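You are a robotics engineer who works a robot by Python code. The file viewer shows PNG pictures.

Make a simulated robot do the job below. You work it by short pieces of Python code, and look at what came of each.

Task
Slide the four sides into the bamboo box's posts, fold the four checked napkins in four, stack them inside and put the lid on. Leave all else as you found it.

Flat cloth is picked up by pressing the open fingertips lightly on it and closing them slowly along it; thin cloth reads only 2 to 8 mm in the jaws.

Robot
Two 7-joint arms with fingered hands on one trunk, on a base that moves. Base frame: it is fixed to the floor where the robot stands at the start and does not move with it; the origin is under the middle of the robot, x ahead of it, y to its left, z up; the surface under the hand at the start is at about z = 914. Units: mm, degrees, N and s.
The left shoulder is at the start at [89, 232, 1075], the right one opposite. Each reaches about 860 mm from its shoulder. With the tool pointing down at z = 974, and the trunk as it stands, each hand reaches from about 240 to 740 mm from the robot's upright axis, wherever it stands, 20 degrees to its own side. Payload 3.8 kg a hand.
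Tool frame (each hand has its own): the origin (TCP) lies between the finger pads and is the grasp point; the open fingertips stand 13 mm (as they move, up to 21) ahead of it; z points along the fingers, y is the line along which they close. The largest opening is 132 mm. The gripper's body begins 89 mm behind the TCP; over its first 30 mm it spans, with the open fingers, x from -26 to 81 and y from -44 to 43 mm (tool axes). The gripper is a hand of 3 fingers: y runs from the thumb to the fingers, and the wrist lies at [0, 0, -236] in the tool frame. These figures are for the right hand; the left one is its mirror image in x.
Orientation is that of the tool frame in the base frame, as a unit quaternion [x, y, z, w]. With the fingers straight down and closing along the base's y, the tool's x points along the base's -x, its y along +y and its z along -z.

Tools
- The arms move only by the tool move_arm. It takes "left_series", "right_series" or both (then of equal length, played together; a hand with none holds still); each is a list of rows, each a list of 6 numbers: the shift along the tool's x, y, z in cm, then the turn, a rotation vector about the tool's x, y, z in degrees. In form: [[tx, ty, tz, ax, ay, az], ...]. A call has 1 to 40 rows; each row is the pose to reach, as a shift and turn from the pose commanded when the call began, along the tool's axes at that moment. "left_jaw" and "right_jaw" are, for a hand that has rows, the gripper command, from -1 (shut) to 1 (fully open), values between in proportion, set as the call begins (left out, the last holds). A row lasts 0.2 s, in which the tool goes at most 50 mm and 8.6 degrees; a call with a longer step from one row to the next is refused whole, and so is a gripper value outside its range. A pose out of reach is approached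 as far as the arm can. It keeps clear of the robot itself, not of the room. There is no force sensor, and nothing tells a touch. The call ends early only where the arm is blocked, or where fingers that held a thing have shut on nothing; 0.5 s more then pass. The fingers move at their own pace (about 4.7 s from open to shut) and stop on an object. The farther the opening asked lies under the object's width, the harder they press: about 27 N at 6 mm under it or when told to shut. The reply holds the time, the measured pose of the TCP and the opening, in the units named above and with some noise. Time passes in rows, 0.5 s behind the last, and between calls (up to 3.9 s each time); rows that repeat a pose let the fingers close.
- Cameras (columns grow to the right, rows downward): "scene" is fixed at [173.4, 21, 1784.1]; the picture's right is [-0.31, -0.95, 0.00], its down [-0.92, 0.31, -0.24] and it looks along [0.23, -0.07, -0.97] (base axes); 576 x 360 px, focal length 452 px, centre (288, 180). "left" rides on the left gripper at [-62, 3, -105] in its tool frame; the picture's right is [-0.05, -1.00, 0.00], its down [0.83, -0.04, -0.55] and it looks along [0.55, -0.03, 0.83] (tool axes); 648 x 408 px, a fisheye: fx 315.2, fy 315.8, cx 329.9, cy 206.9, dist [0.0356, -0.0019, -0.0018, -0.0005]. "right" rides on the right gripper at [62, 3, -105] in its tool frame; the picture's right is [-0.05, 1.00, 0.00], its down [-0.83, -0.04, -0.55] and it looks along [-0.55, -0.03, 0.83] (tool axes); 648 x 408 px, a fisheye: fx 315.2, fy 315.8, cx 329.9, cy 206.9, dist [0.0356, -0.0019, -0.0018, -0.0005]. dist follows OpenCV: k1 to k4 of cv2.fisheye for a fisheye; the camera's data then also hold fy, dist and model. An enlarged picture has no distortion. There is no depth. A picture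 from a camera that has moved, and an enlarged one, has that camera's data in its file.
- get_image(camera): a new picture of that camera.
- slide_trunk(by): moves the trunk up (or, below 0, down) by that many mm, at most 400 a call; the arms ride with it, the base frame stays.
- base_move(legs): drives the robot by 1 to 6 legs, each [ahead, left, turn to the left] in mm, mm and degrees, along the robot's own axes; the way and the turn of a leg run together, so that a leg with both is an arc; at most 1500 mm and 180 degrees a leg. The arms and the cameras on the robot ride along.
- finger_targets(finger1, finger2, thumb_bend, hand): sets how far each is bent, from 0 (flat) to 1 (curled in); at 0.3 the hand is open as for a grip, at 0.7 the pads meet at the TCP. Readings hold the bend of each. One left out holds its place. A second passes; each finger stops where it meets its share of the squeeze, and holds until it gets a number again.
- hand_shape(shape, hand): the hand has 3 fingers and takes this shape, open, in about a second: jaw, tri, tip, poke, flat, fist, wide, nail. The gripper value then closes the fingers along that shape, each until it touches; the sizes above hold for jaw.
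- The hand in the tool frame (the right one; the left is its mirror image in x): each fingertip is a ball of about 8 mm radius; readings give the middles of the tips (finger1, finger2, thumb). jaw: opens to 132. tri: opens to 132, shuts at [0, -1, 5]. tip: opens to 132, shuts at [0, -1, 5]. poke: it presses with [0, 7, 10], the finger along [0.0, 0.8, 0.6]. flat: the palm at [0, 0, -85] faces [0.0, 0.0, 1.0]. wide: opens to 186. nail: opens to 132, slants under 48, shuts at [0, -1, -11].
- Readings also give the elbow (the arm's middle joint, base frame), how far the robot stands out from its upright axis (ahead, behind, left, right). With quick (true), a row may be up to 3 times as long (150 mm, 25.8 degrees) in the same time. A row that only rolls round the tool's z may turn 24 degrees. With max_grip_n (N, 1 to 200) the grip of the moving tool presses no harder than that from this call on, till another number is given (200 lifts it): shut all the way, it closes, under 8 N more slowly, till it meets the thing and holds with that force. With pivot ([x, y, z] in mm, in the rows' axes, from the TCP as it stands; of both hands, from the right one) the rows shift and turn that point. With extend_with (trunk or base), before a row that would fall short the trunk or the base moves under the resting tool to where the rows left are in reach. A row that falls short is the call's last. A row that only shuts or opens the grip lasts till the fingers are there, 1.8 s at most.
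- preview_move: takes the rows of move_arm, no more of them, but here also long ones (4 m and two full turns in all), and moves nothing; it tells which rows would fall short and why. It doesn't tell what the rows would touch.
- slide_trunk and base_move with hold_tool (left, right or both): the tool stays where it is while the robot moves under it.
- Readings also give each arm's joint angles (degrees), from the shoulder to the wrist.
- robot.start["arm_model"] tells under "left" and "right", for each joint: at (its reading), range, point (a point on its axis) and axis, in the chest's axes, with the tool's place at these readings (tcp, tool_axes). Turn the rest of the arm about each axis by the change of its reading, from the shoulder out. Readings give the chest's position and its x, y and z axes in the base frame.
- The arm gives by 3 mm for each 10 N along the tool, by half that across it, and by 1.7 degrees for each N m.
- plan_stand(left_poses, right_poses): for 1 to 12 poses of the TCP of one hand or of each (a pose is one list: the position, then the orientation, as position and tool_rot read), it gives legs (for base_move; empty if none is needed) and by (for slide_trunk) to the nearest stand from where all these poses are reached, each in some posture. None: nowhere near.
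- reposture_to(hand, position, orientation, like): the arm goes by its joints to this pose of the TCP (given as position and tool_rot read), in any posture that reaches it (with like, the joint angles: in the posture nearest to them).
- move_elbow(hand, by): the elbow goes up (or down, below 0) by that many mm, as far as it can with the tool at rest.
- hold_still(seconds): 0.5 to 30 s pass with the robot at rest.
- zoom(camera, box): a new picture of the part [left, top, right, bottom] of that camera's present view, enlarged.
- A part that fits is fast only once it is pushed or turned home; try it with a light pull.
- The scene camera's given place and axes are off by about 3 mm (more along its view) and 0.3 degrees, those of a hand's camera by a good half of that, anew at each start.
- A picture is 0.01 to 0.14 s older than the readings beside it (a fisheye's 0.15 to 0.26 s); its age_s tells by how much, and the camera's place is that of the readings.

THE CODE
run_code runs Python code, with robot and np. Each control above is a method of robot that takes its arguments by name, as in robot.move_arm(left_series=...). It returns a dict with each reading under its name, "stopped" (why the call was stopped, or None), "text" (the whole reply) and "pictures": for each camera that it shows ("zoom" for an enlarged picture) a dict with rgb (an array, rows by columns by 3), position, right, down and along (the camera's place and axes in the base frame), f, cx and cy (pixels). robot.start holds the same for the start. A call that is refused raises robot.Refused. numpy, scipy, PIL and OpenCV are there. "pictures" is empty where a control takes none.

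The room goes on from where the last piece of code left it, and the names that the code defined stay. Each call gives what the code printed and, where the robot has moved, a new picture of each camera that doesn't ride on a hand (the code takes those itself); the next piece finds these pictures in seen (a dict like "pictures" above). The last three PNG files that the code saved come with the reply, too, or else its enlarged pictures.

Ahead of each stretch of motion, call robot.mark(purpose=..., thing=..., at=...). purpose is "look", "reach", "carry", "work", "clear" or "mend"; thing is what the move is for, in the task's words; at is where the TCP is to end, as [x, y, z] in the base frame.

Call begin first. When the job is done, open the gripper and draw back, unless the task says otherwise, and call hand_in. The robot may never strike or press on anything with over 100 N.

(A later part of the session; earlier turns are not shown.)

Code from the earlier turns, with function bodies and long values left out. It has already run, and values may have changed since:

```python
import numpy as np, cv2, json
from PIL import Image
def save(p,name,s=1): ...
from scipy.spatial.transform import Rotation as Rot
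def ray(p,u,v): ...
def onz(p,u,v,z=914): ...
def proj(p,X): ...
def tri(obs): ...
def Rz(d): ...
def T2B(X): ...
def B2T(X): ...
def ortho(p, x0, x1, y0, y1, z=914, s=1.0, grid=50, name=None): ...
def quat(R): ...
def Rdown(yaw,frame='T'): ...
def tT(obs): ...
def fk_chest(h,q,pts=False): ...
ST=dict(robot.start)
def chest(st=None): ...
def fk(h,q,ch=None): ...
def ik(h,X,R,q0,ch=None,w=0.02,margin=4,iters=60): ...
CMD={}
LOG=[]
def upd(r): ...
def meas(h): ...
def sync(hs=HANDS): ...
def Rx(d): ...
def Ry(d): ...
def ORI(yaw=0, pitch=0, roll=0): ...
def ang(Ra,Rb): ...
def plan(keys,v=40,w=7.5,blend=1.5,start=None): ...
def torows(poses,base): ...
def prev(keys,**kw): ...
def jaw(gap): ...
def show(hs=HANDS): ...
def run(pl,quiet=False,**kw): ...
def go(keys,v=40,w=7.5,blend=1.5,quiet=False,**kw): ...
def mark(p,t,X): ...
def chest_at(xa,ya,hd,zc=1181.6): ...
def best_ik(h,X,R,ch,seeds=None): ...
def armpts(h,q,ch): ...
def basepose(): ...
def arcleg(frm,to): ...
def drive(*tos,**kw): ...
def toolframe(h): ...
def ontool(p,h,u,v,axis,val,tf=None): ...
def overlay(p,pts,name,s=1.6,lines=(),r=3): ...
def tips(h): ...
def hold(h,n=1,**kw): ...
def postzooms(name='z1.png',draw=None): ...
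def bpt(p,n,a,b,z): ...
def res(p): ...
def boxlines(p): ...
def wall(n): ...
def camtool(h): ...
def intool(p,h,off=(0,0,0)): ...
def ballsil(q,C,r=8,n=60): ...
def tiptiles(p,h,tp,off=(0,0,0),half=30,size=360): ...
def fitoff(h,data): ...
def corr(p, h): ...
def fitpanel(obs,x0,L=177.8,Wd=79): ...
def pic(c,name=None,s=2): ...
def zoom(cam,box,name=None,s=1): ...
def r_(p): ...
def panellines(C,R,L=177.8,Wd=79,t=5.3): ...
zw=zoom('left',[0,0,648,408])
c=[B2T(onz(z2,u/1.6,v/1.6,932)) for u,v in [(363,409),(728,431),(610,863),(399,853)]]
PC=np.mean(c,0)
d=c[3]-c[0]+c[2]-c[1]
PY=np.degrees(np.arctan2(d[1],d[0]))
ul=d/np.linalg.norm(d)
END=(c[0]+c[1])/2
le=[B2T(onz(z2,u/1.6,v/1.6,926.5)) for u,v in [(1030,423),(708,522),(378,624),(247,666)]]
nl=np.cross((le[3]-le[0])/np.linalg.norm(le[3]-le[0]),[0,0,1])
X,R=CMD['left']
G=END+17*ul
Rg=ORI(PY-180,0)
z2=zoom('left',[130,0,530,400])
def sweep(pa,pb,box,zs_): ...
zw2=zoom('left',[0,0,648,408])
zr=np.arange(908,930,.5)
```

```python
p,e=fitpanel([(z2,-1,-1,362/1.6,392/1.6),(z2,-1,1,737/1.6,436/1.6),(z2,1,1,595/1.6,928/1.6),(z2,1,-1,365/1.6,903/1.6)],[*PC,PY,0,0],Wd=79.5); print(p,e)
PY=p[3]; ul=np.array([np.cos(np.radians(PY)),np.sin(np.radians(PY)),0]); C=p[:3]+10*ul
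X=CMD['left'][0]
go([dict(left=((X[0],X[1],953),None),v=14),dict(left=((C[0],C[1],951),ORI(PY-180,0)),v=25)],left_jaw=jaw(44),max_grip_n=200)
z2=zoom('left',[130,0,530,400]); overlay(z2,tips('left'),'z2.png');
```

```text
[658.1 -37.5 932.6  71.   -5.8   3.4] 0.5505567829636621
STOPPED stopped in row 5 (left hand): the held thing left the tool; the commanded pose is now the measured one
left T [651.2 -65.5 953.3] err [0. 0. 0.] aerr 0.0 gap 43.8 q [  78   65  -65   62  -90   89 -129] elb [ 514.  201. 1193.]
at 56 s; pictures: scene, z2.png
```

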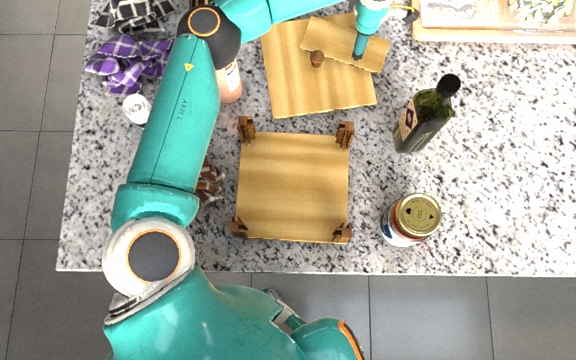

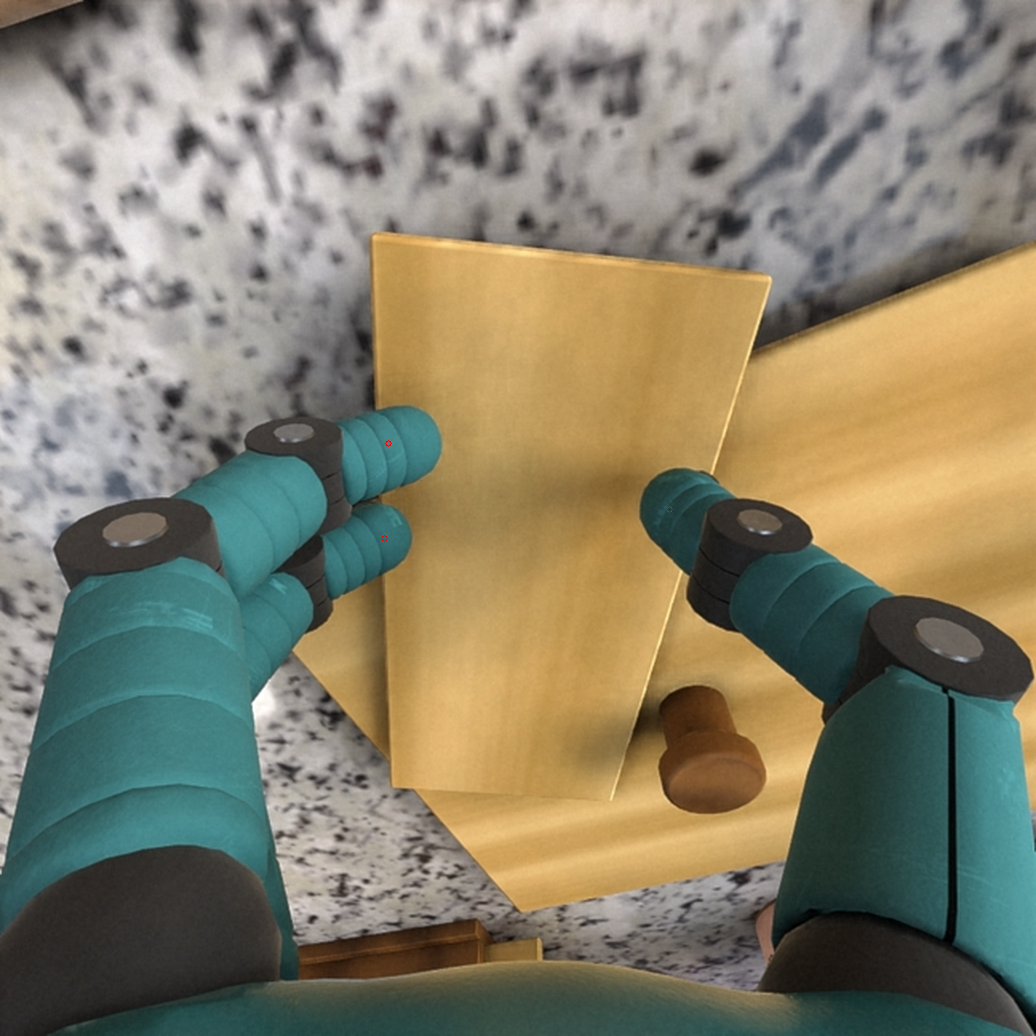

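```python
def panelflat(z2,px,zt=932):
    c=[B2T(onz(z2,u/1.6,v/1.6,zt)) for u,v in px]
    d=c[3]-c[0]+c[2]-c[1]; print([round(float(np.linalg.norm(c[i]-c[(i+1)%4])),1) for i in range(4)])
    return np.mean(c,0),np.degrees(np.arctan2(d[1],d[0])),d/np.linalg.norm(d),(c[0]+c[1])/2
PC,PY,ul,END=panelflat(z2,[(372,238),(771,280),(612,800),(391,786)]); print(PC,PY,END)
C=PC+10*ul; Rg=ORI(PY-180,0)
go([dict(left=((C[0],C[1],951),Rg),v=20),dict(left=((C[0],C[1],943.6),Rg),v=4)],blend=1)
```

```text
[79.4, 175.8, 79.3, 175.4]
[660.3 -24.1 932. ] 70.05674538111415 [ 630.3 -106.6  932. ]
left T [663.5 -14.8 946.1] err [-0.2 -0.1  2.5] aerr 0.3 gap 44.0 q [  73   73  -64   69  -88   87 -133] elb [ 520.  247. 1196.]
at 58 s; pictures: scene
```

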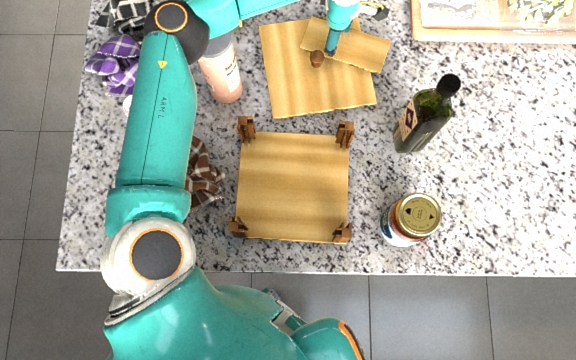

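```python
PYn=78; uln=np.array([np.cos(np.radians(PYn)),np.sin(np.radians(PYn)),0]); Cn=np.array([662,-66,0])+10*uln
go([dict(left=((C[0],C[1],945.0),None),n=.7),dict(left=((Cn[0],Cn[1],945.0),ORI(PYn-180,0)),v=8)],blend=1)
z2=zoom('left',[130,0,530,400]); zw=zoom('left',[0,0,648,408],'z1.png',1.6)
zs=zoom('scene',[275,0,425,115],'z3.png',2)
```

```text
left T [662.9 -56.5 946.2] err [-1.2 -0.2  1.2] aerr 0.3 gap 44.2 q [  77   65  -65   60  -89   89 -127] elb [ 514.  202. 1189.]
at 59 s; pictures: scene, z1.png, z3.png
```

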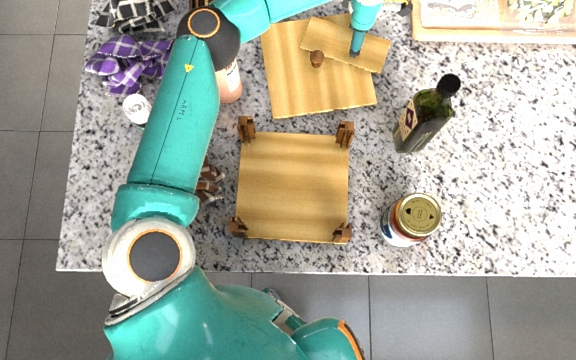

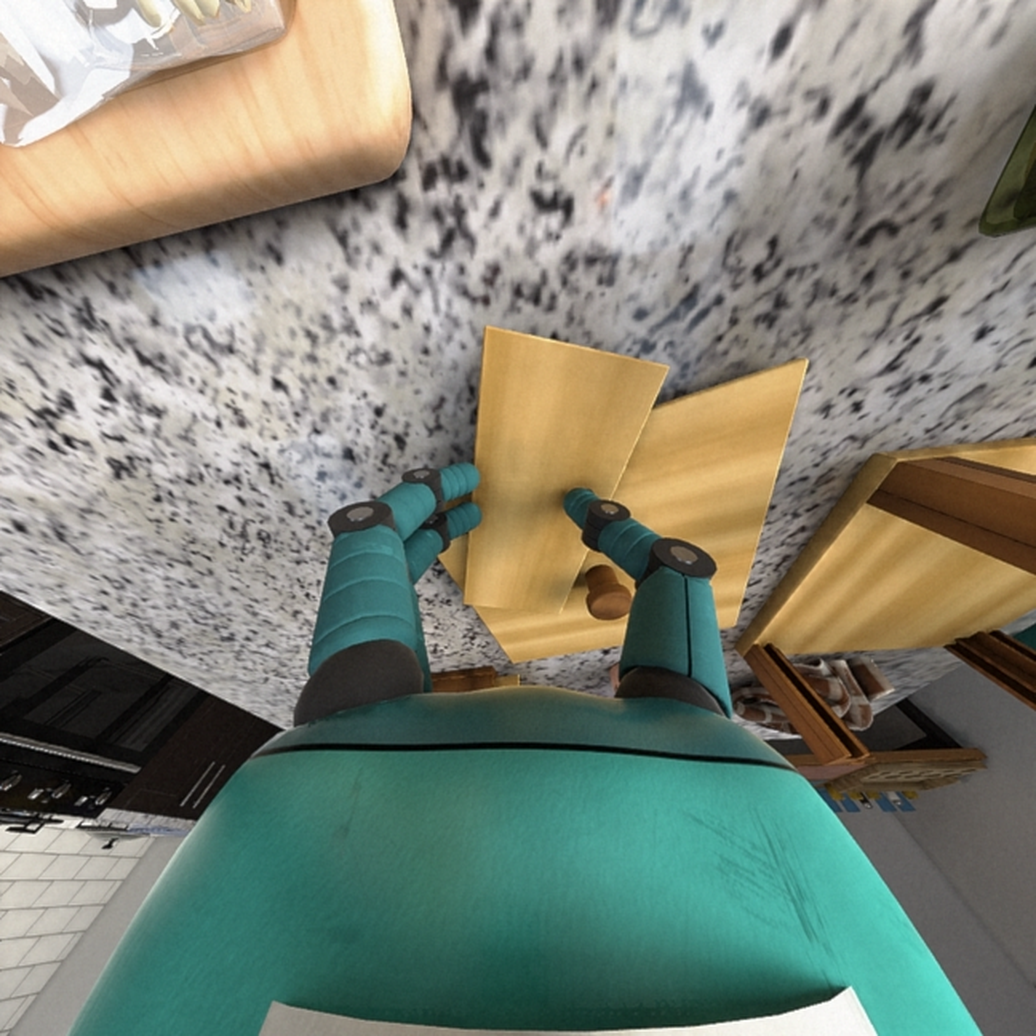

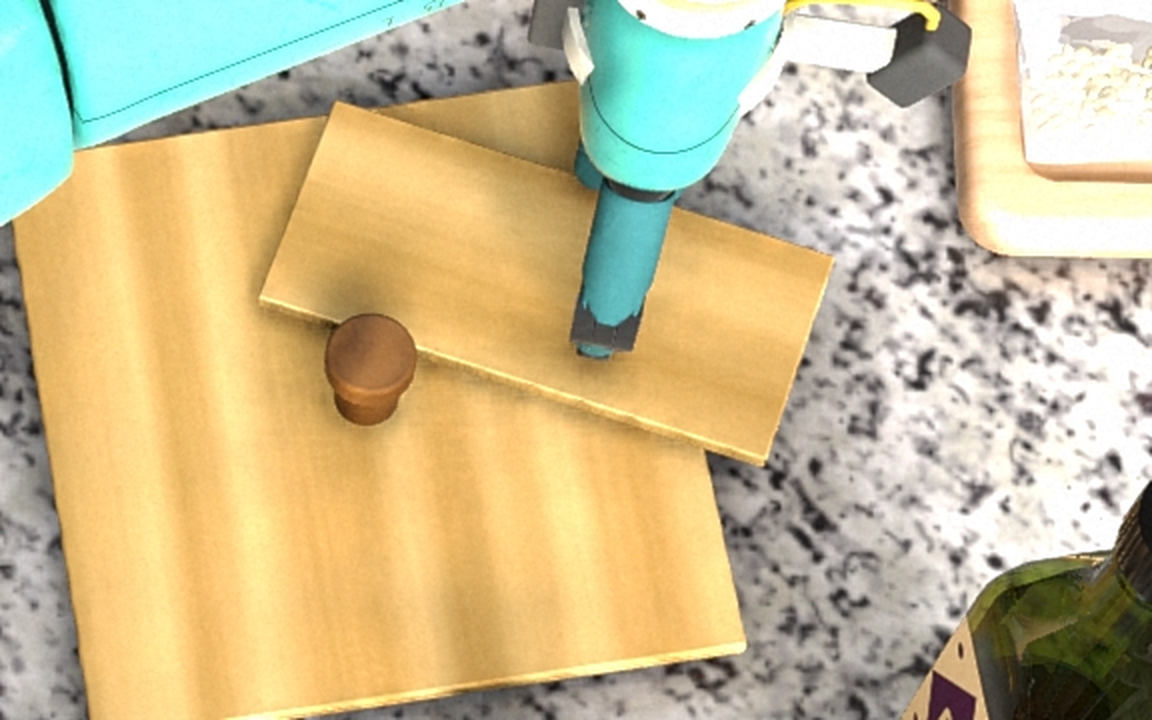

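```python
PC,PY,ul,END=panelflat(zw,[(485,327),(669,367),(561,613),(464,603)]); print(PC,PY,END)
c=[B2T(onz(zs,u/2,v/2,932)) for u,v in [(834,259),(766,459),(260,296),(336,101)]]; print('scene',np.mean(c,0),np.linalg.norm(c[1]-c[2]),np.linalg.norm(c[0]-c[1]))
print('knob',B2T(onz(zw,609/1.6,600/1.6,958)), 'lid edge',B2T(onz(zw,807/1.6,361/1.6,926.5)),B2T(onz(zw,655/1.6,408/1.6,926.5)))
def U(d): return np.array([np.cos(np.radians(d)),np.sin(np.radians(d)),0])
def pusher(C,yawp,back,z_):
    y=yawp-180+18.4; m=np.array([C[0],C[1],0])+(89+7+back)*U(yawp)+3*U(yawp-90)
    return (m-6*U(y)+[0,0,z_],ORI(y,0))
X,R=CMD['left']; Ct=np.array([664,-65,0])
K=[dict(left=(X+[0,0,9],None),v=12),dict(left=pusher(PC,PY,7,954),v=30),dict(left=pusher(PC,PY,7,941.4),v=8,n=2),dict(left=pusher(PC,PY,7,941.4),n=1),dict(left=pusher(Ct,78,0,941.4),v=9)]
pl=prev(K,blend=1); print([k['left'][0] for k in K])
```

```text
[79.6, 175.0, 79.6, 175.1]
[656.3 -36.5 932. ] 71.16624591458343 [ 628.  -119.3  932. ]
scene [659.6 -39.6 932. ] 176.30540787817117 77.77625133406879
knob [618.3  12.9 958. ] lid edge [526.8 -98.4 926.5] [591.2 -89.1 926.5]
13 rows: every row is in reach
[array([664.1, -56.2, 954. ]), array([692.4,  66.1, 954. ]), array([692.4,  66.1, 941.4]), array([692.4,  66.1, 941.4]), array([686.2,  34.2, 941.4])]
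at 59 s; pictures: scene
```

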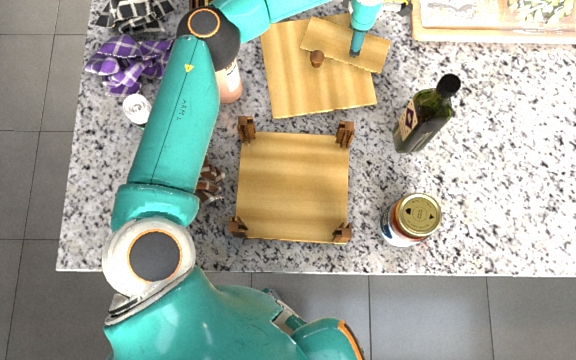

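```python
Ct=np.array([654,-70,0]); K[-1]=dict(left=pusher(Ct,76,0,941.4),v=9)
go(K,blend=1,left_jaw=jaw(20))
zw=zoom('left',[0,0,648,408],'z1.png',1.6)
zs=zoom('scene',[275,0,425,115],'z3.png',2)
```

```text
left T [680.1  28.1 941. ] err [ 0.4 -0.3 -0.4] aerr 0.3 gap 20.6 q [  69   78  -63   71  -86   86 -112] elb [ 520.  280. 1199.]
at 63 s; pictures: scene, z1.png, z3.png
```

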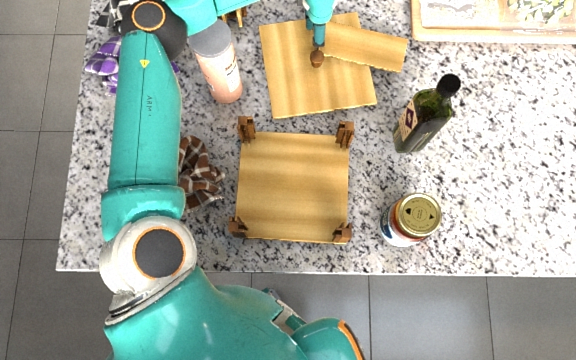

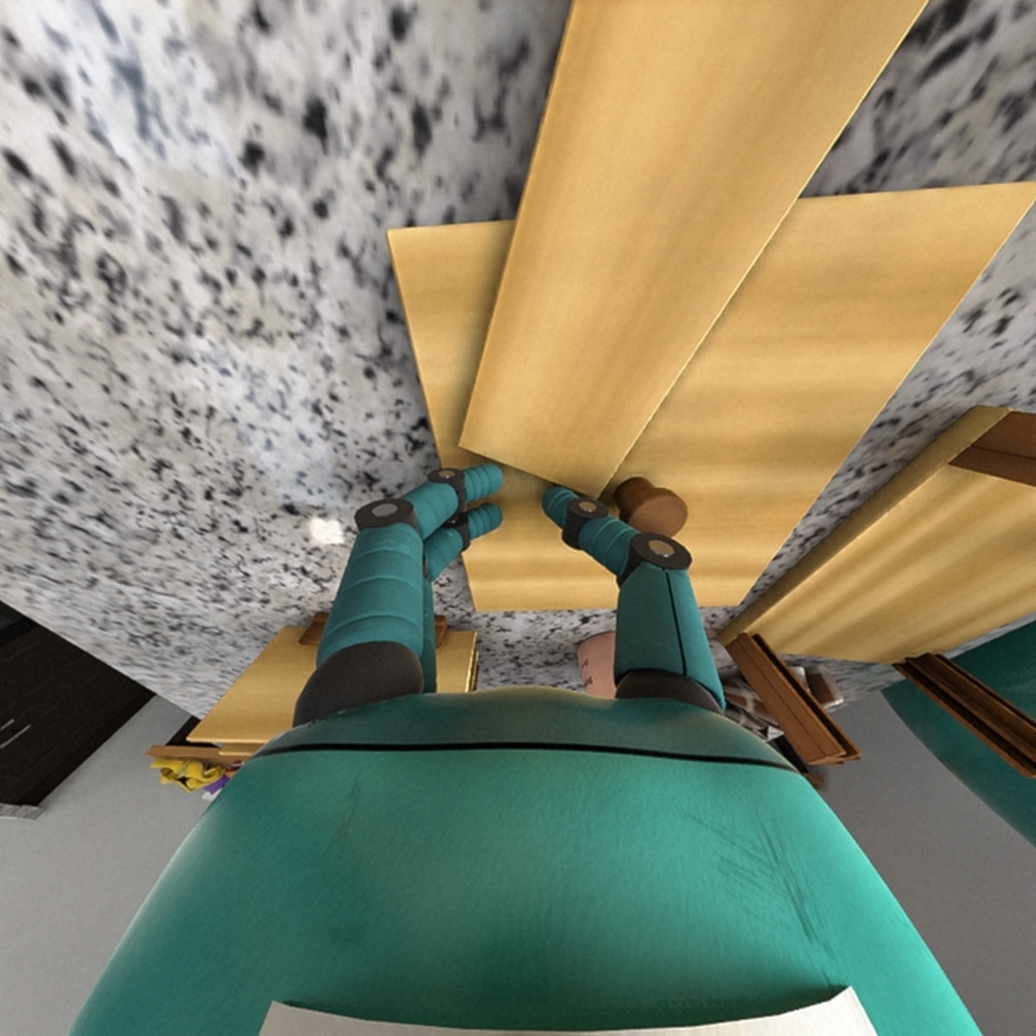

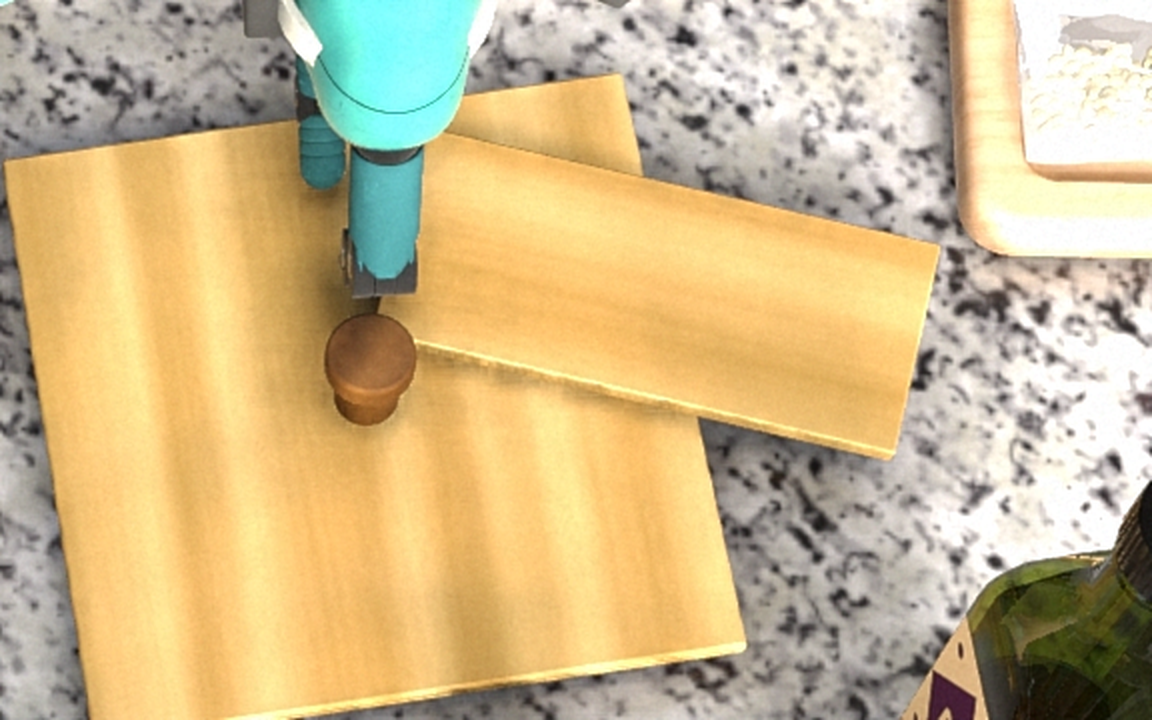

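```python
c=[B2T(onz(zs,u/2,v/2,932)) for u,v in [(940,246),(892,454),(415,341)]]; d=c[2]-c[1]; PY=np.degrees(np.arctan2(d[1],d[0])); ul=U(PY); END=(c[0]+c[1])/2+[-3.3,3.1,0]; print(PY,END)
G=END+39*ul; Rg=ORI(PY-180,0); X,R=CMD['left']
go([dict(left=(X+[0,3,18],None),v=12),dict(left=((G[0],G[1],958),Rg),v=16)],left_jaw=jaw(96))
z2=zoom('left',[130,0,530,400]); overlay(z2,tips('left'),'z2.png');
```

```text
75.8088462196391 [ 631.  -158.4  932. ]
left T [ 639.8 -121.2  958.7] err [-0.8 -0.6  0.7] aerr 0.2 gap 96.8 q [  83   55  -65   50  -92   91 -127] elb [ 496.  141. 1190.]
at 66 s; pictures: scene, z2.png
```

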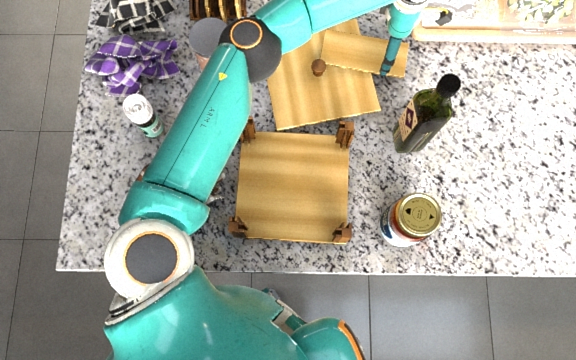

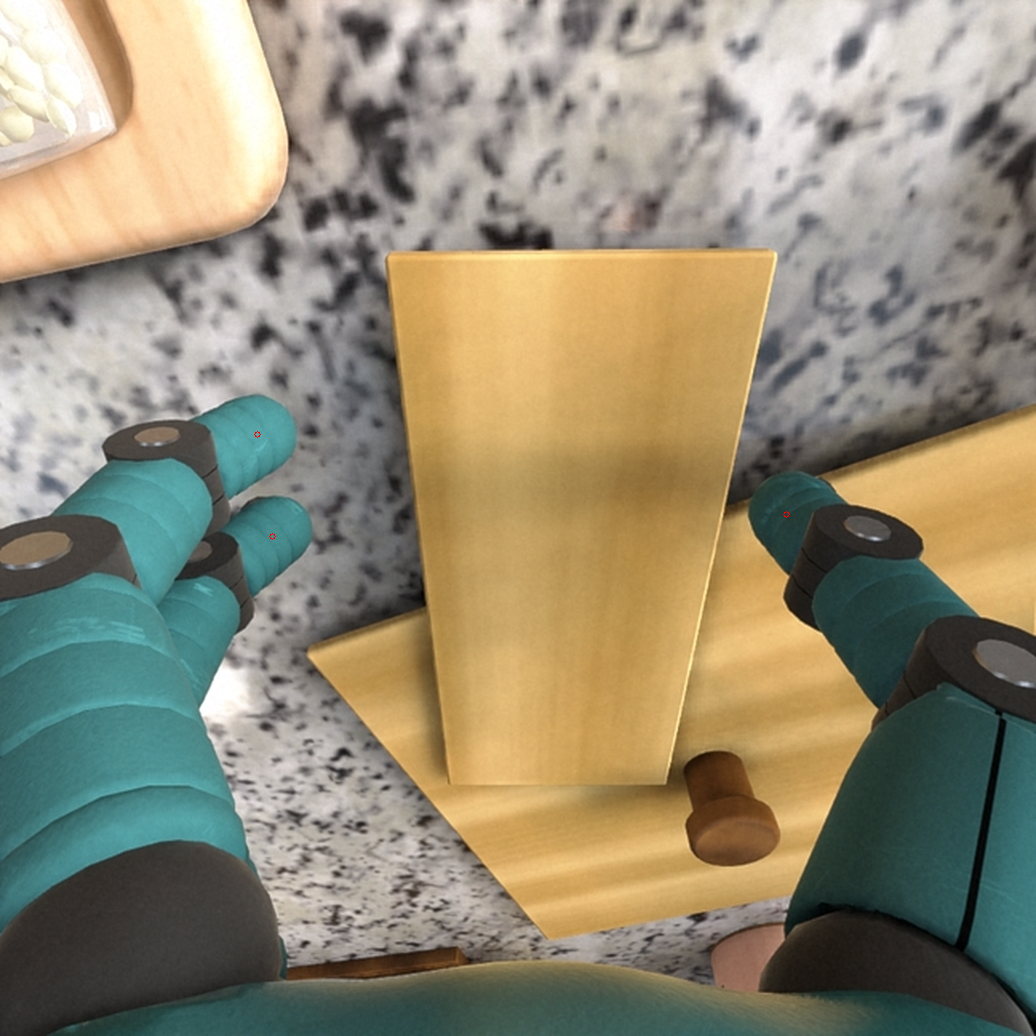

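```python
PC,PY,ul,END=panelflat(z2,[(387,256),(776,255),(667,784),(449,783)]); print(PC,PY,END)
p,e=fitpanel([(z2,-1,-1,387/1.6,256/1.6),(z2,-1,1,776/1.6,255/1.6),(z2,1,1,667/1.6,784/1.6),(z2,1,-1,449/1.6,783/1.6)],[*PC,PY,0,0],Wd=79.5,L=177); print(p,e)
le=[B2T(onz(z2,u/1.6,v/1.6,926.5)) for u,v in [(1030,416),(308,656)]]
nl=np.cross((le[1]-le[0])/np.linalg.norm(le[1]-le[0]),[0,0,1])
G=END+39*ul; Rg=ORI(PY-180,0)
print('thumb clear',(G+Rg@np.array([0,-57,4])-le[0])@nl,'CoM',(PC-le[0])@nl)
pl=prev([dict(left=((G[0],G[1],950),Rg),v=8),dict(left=((G[0],G[1],929.3),Rg),v=8)],blend=1)
```

```text
[79.5, 177.3, 80.0, 176.4]
[635.9 -75.9 932. ] 79.52791941090575 [ 619.8 -162.8  932. ]
[636.1 -75.8 931.9  79.5  -0.    0.9] 0.5212374254146169
thumb clear 20.08004672430041 CoM -4.174257830821028
6 rows: every row is in reach
at 66 s; pictures: scene
```

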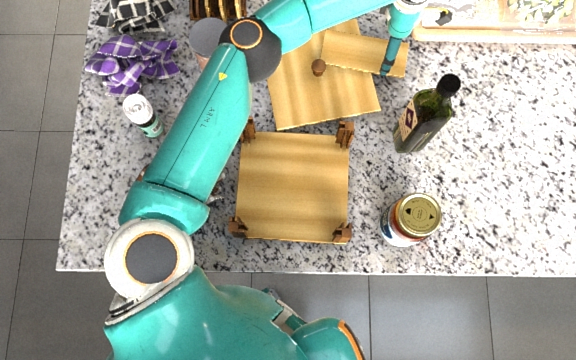

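```python
run(pl)
if meas('left')[0][2]<931.5:
    hold('left',1,left_jaw=-1,max_grip_n=12)
    print(ST['left_fingertips'])
z2=zoom('left',[130,0,530,400]); overlay(z2,tips('left'),'z2.png',lines=panellines(PC,Rz(PY)));
```

```text
left T [ 626.4 -124.9  929.5] err [-0.5 -0.4  0.2] aerr 0.1 gap 96.8 q [  80   55  -66   53  -93   88 -120] elb [ 497.  144. 1176.]
left T [ 626.4 -124.9  929.4] err [-0.5 -0.4  0.1] aerr 0.1 gap 59.6 q [  80   55  -66   53  -93   88 -121] elb [ 497.  144. 1176.]
[[-11.8, 35.8, 3.8], [12.2, 34.9, 4.1], [-0.2, -40.8, 3.8]]
at 69 s; pictures: scene, z2.png
```

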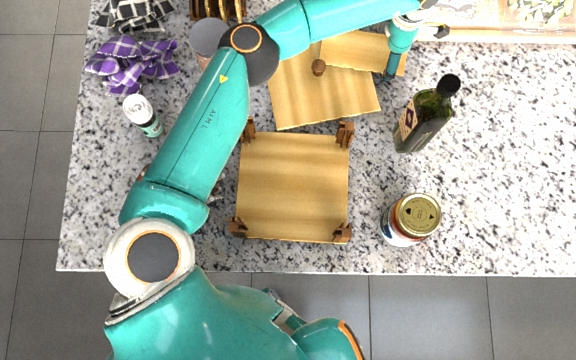

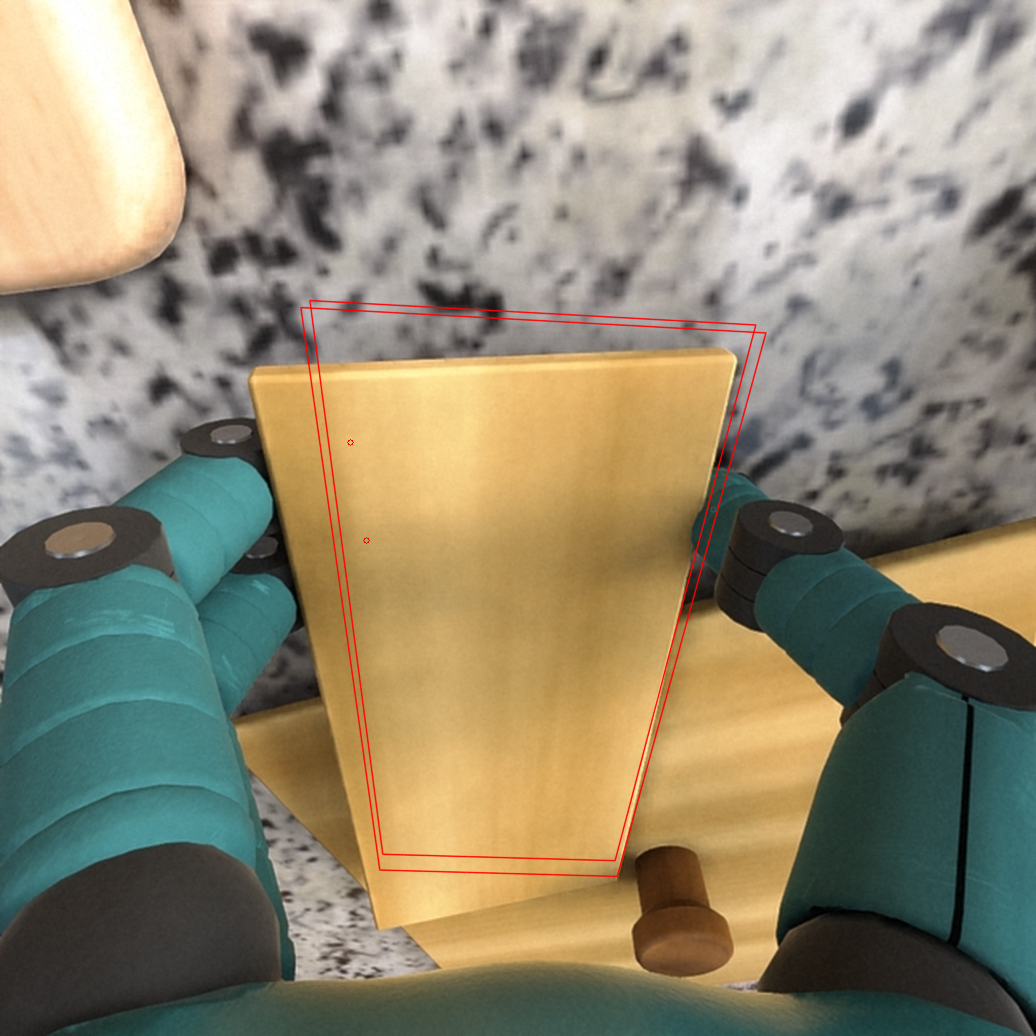

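```python
p,e=fitpanel([(z2,-1,-1,249/1.6,379/1.6),(z2,-1,1,736/1.6,360/1.6),(z2,1,1,617/1.6,878/1.6),(z2,1,-1,377/1.6,929/1.6)],[*PC,PY,0,0],Wd=79.5,L=177); print(p,e)
RP=Rot.from_euler('ZYX',p[3:6],degrees=True).as_matrix(); X,R=meas('left')
for a,b in[(-1,-1),(-1,1),(1,1),(1,-1)]:
    c=p[:3]+RP@np.array([a*88.5,b*39.7,0]); print(a,b,c,R.T@(c-X))
zs=zoom('scene',[295,0,425,100],'z3.png',2)
print(robot.preview_move(left_series=[[0,0,0,0,0,0]])['text'],ST['left_bend'])
print(LOG[-1][:400])
```

```text
[638.2 -71.2 940.5  81.1   0.8 -11.7] 0.6652578861648513
-1 -1 [ 662.9 -164.5  949.7] [-32.3  43.2 -20.4]
-1 1 [ 586.1 -152.8  933.6] [-34.7 -34.5  -4.2]
1 1 [613.4  22.1 931.2] [142.2 -39.5  -1.6]
1 -1 [690.3  10.3 947.3] [144.6  38.2 -17.9]
every row is in reach
left fingertips at the last pose, as now bent (base frame): [[578.0, -349.0, 925.0], [589.0, -327.0, 925.0], [517.0, -301.0, 925.0]] [0.53, 0.54, 0.5]
t: 69.3
left_position: [552.4, -320.6, 929.4]
left_tool_rot: [0.863, 0.505, 0.0, -0.001]
left_finger_gap: 59.6
left_shape: jaw
left_bend: [0.53, 0.54, 0.5]
left_fingertips: [[-11.8, 35.8, 3.8], [12.2, 34.9, 4.1], [-0.2, -40.8, 3.8]]
left_joint angles: [80.0, 54.6, -65.5, 53.2, -92.6, 88.4, -120.6]
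left_elbow: [517.0, -24.1, 1175.9]
right_position: [-313.1, -214.6, 1252.9]
right_tool_rot: [0.713, 0
at 69 s; pictures: scene, z3.png
```

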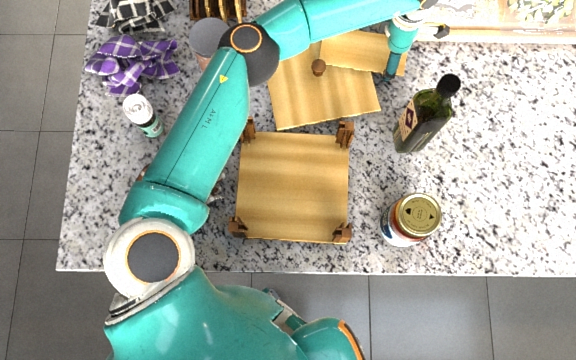

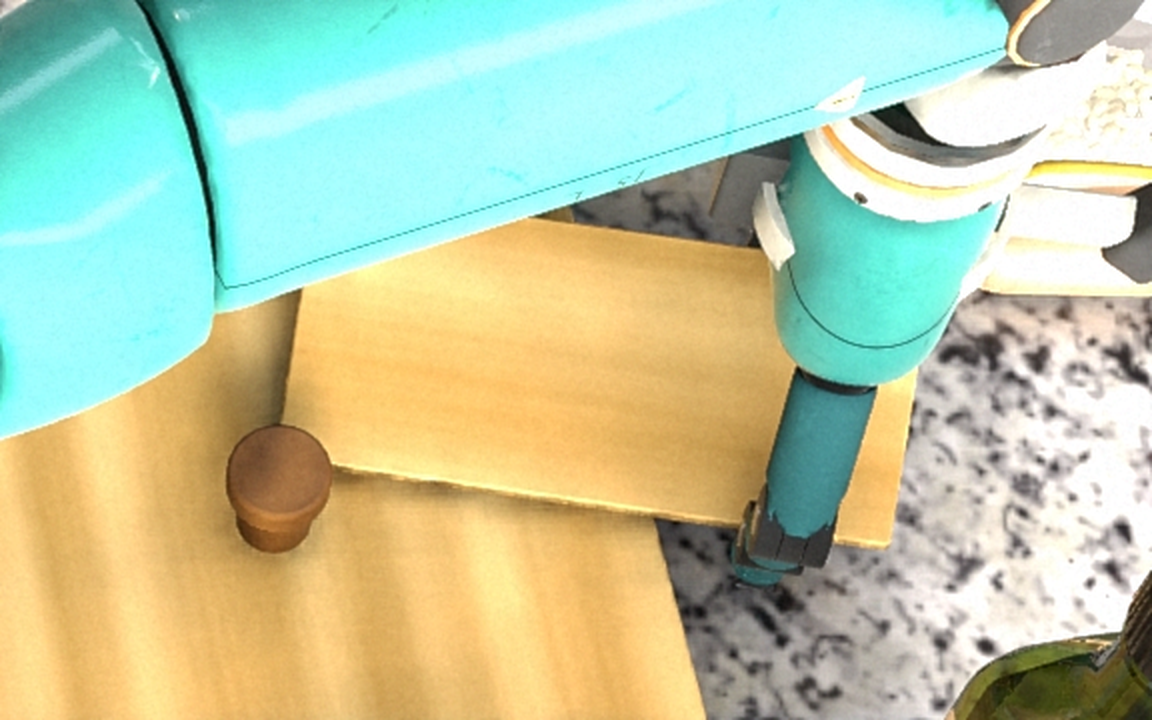

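```python
print('f1 DIP',ontool(z2,'left',231/1.6,434/1.6,0,-21.5),'PIP',ontool(z2,'left',79/1.6,539/1.6,0,-23))
print('th DIP',ontool(z2,'left',791/1.6,524/1.6,0,-10),'PIP',ontool(z2,'left',974/1.6,647/1.6,0,-11))
print('disc r',np.linalg.norm(ontool(z2,'left',734/1.6,520/1.6,0,-9.5)-ontool(z2,'left',845/1.6,535/1.6,0,-9.5))/2)
za=zoom('left',[170,130,300,270]); zb=zoom('left',[360,150,490,290])
Image.fromarray(np.hstack([za['rgb'],zb['rgb']])).save('z1.png')
```

```text
f1 DIP [-21.5  49.7 -16.3] PIP [-23.   53.6 -50.3]
th DIP [-10.  -46.7 -17.6] PIP [-11.  -59.2 -49.2]
disc r 9.503013291038231
at 69 s; pictures: z1.png
```

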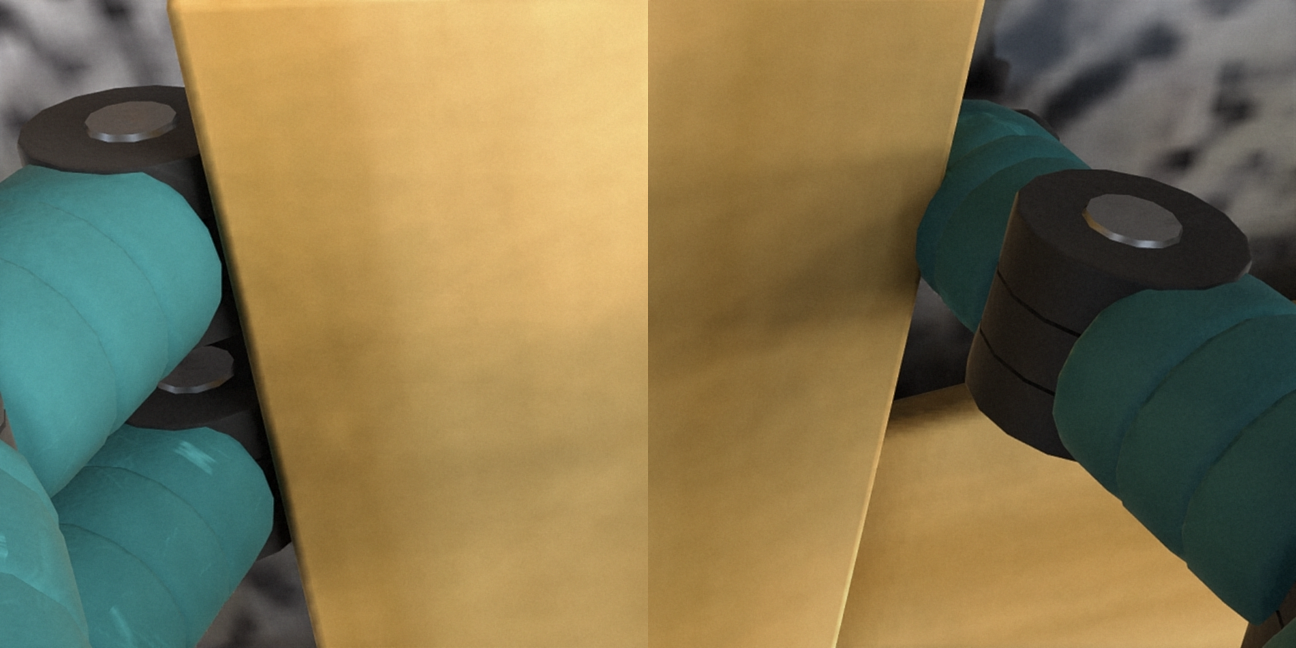

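```python
X,R=CMD['left']
go([dict(left=(X+[0,0,10],None),v=3)],blend=1)
print(ST['left_fingertips'])
z2=zoom('left',[130,0,530,400],'z2.png',1.6)
```

```text
left T [ 626.  -124.6  939.8] err [-0.8 -0.1  0.5] aerr 0.1 gap 59.4 q [  81   55  -65   54  -92   89 -120] elb [ 497.  145. 1181.]
[[-11.8, 35.1, 3.4], [12.2, 34.9, 4.1], [-0.2, -40.8, 3.8]]
at 71 s; pictures: scene, z2.png
```

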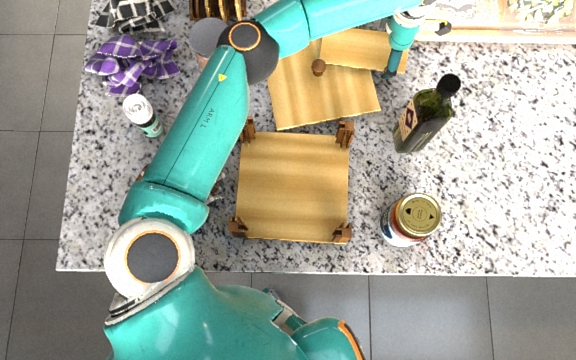

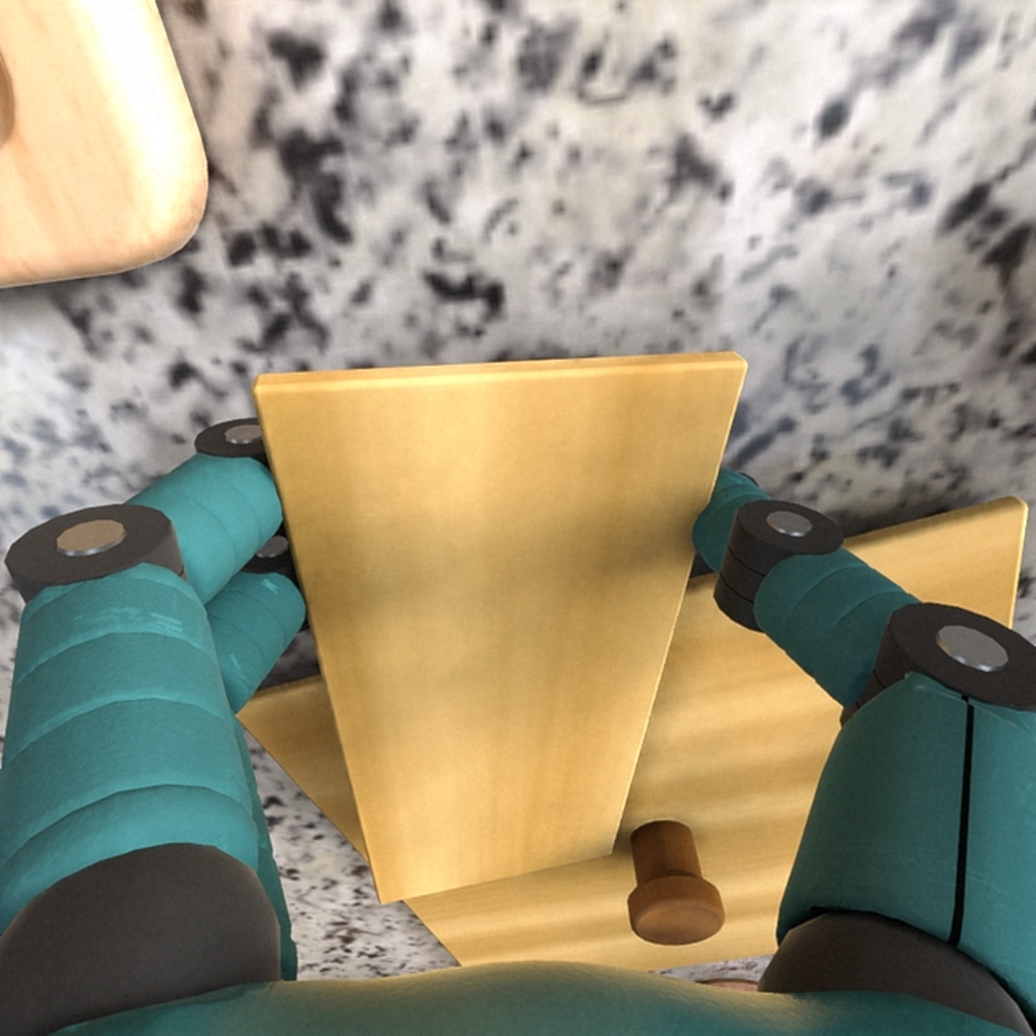

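```python
def inhand(z2,px,x0,h='left'):
    p,e=fitpanel([(z2,a,b,u/1.6,v/1.6) for (a,b),(u,v) in zip([(-1,-1),(-1,1),(1,1),(1,-1)],px)],x0,Wd=79.5,L=177); print(p,round(e,1))
    RP=Rot.from_euler('ZYX',p[3:6],degrees=True).as_matrix(); X,R=meas(h)
    for a,b in[(-1,-1),(-1,1),(1,1),(1,-1)]:
        c=p[:3]+RP@np.array([a*88.5,b*39.7,0]); print(a,b,c,R.T@(c-X))
    return p
p=inhand(z2,[(254,388),(747,364),(613,853),(380,903)],p)
hold('left',1,left_jaw=-1,max_grip_n=200)
print(ST['left_fingertips'])
z2=zoom('left',[130,0,530,400],'z1.png',1.6)
```

```text
[637.4 -71.  947.8  80.6   4.1 -12.3] 0.5
-1 -1 [ 661.3 -163.8  962.6] [-32.1  41.8 -22.9]
-1 1 [ 584.6 -152.3  945.7] [-34.8 -35.7  -5.9]
1 1 [613.6  21.8 933. ] [141.7 -38.9   7. ]
1 -1 [690.3  10.3 949.8] [144.4  38.6  -9.9]
left T [ 625.8 -124.7  940.1] err [-1.1 -0.2  0.8] aerr 0.1 gap 28.0 q [  81   55  -65   54  -92   90 -120] elb [ 497.  144. 1181.]
[[-12.4, 13.7, 1.1], [12.1, 10.7, -0.3], [-0.5, -8.6, -4.6]]
at 71 s; pictures: scene, z1.png
```

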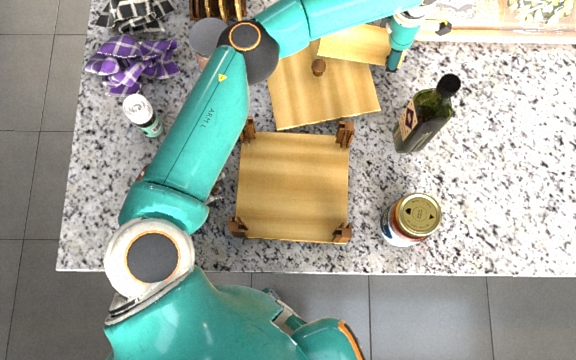

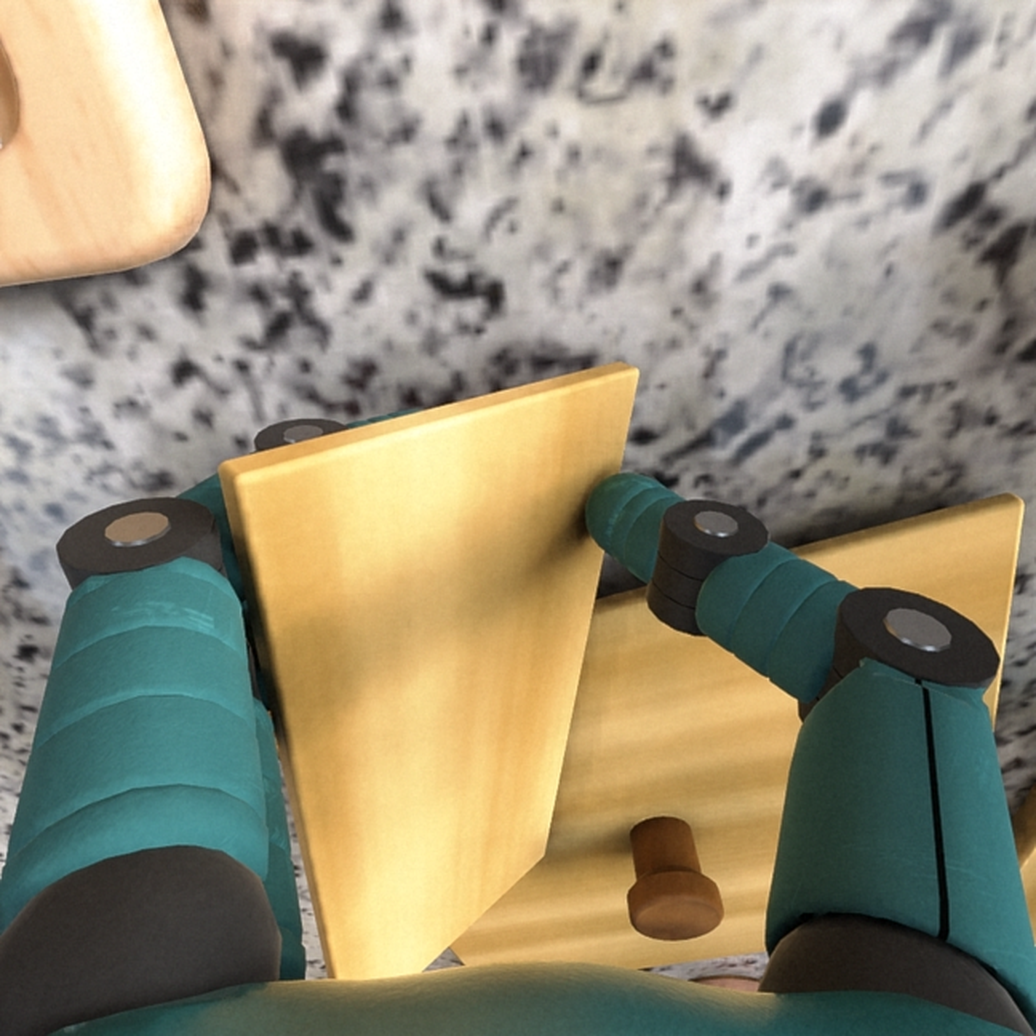

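```python
print(robot.preview_move(left_series=[[0,0,0,0,0,0]])['text'])
z2=zoom('left',[130,0,530,400],'z1.png',1.6)
zs=zoom('scene',[295,0,425,100],'z3.png',2)
```

```text
every row is in reach
left fingertips at the last pose, as now bent (base frame): [[559.0, -338.0, 938.0], [568.0, -316.0, 939.0], [545.0, -316.0, 943.0]]
at 71 s; pictures: scene, z1.png, z3.png
```

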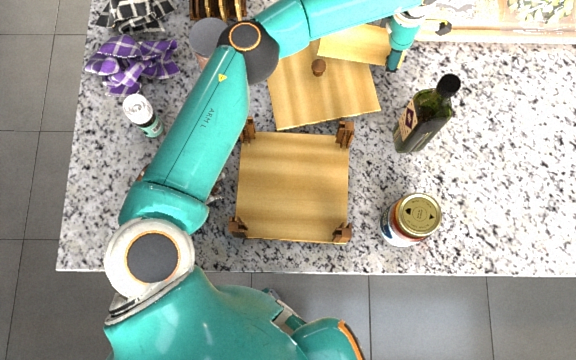

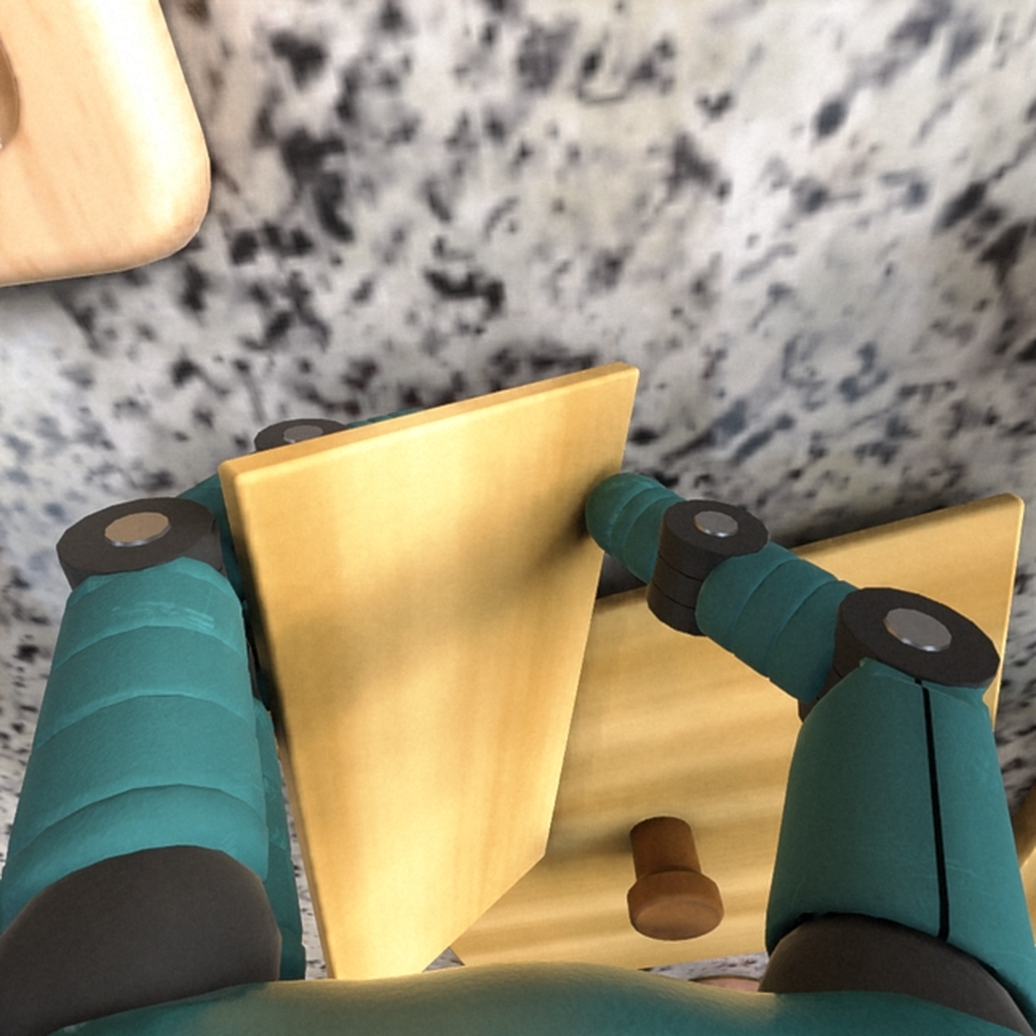

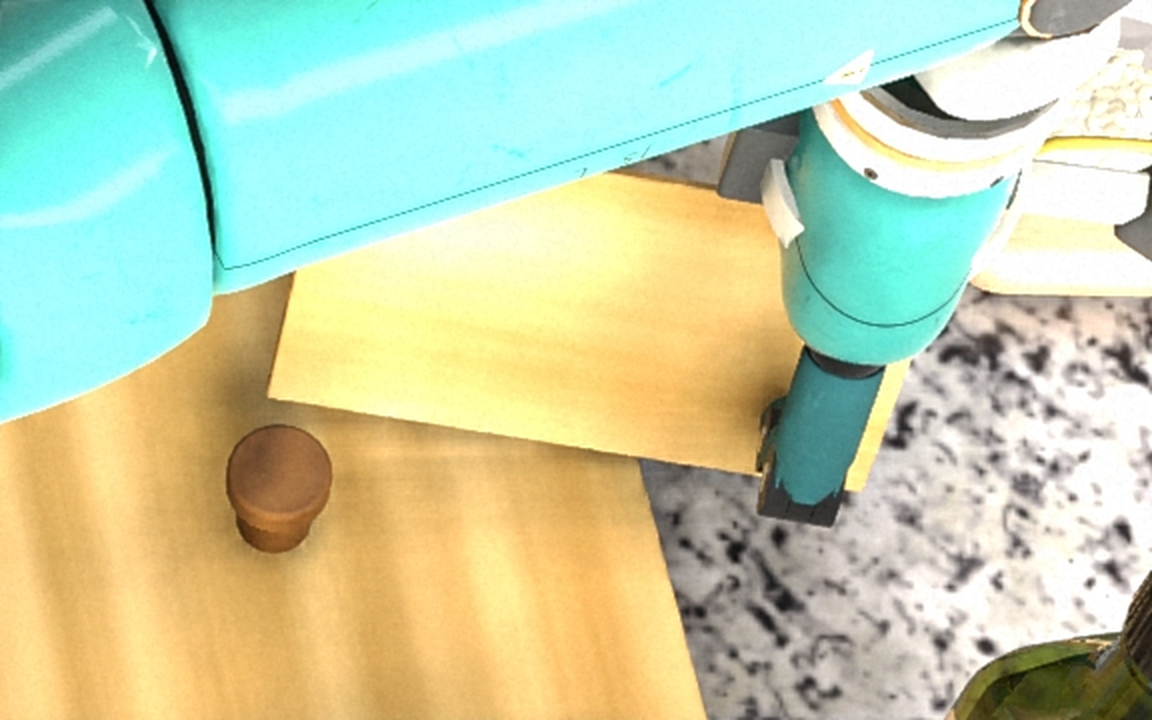

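```python
r=upd(robot.hold_still(seconds=0.5)); show(['left']); print(ST['left_fingertips'],ST['left_bend'])
z2=zoom('left',[130,0,530,400],'z1.png',1.6)
zs=zoom('scene',[295,0,425,100],'z3.png',2)
```

```text
left T [ 625.9 -125.   941.6] err [-1.  -0.5  2.3] aerr 0.1 gap 17.2 q [  81   55  -65   53  -92   90 -120] elb [ 497.  144. 1181.]
[[-12.7, 11.7, 2.8], [12.1, 8.1, 2.2], [0.3, -8.0, -2.0]] [0.69, 0.71, 0.66]
at 72 s; pictures: scene, z1.png, z3.png
```

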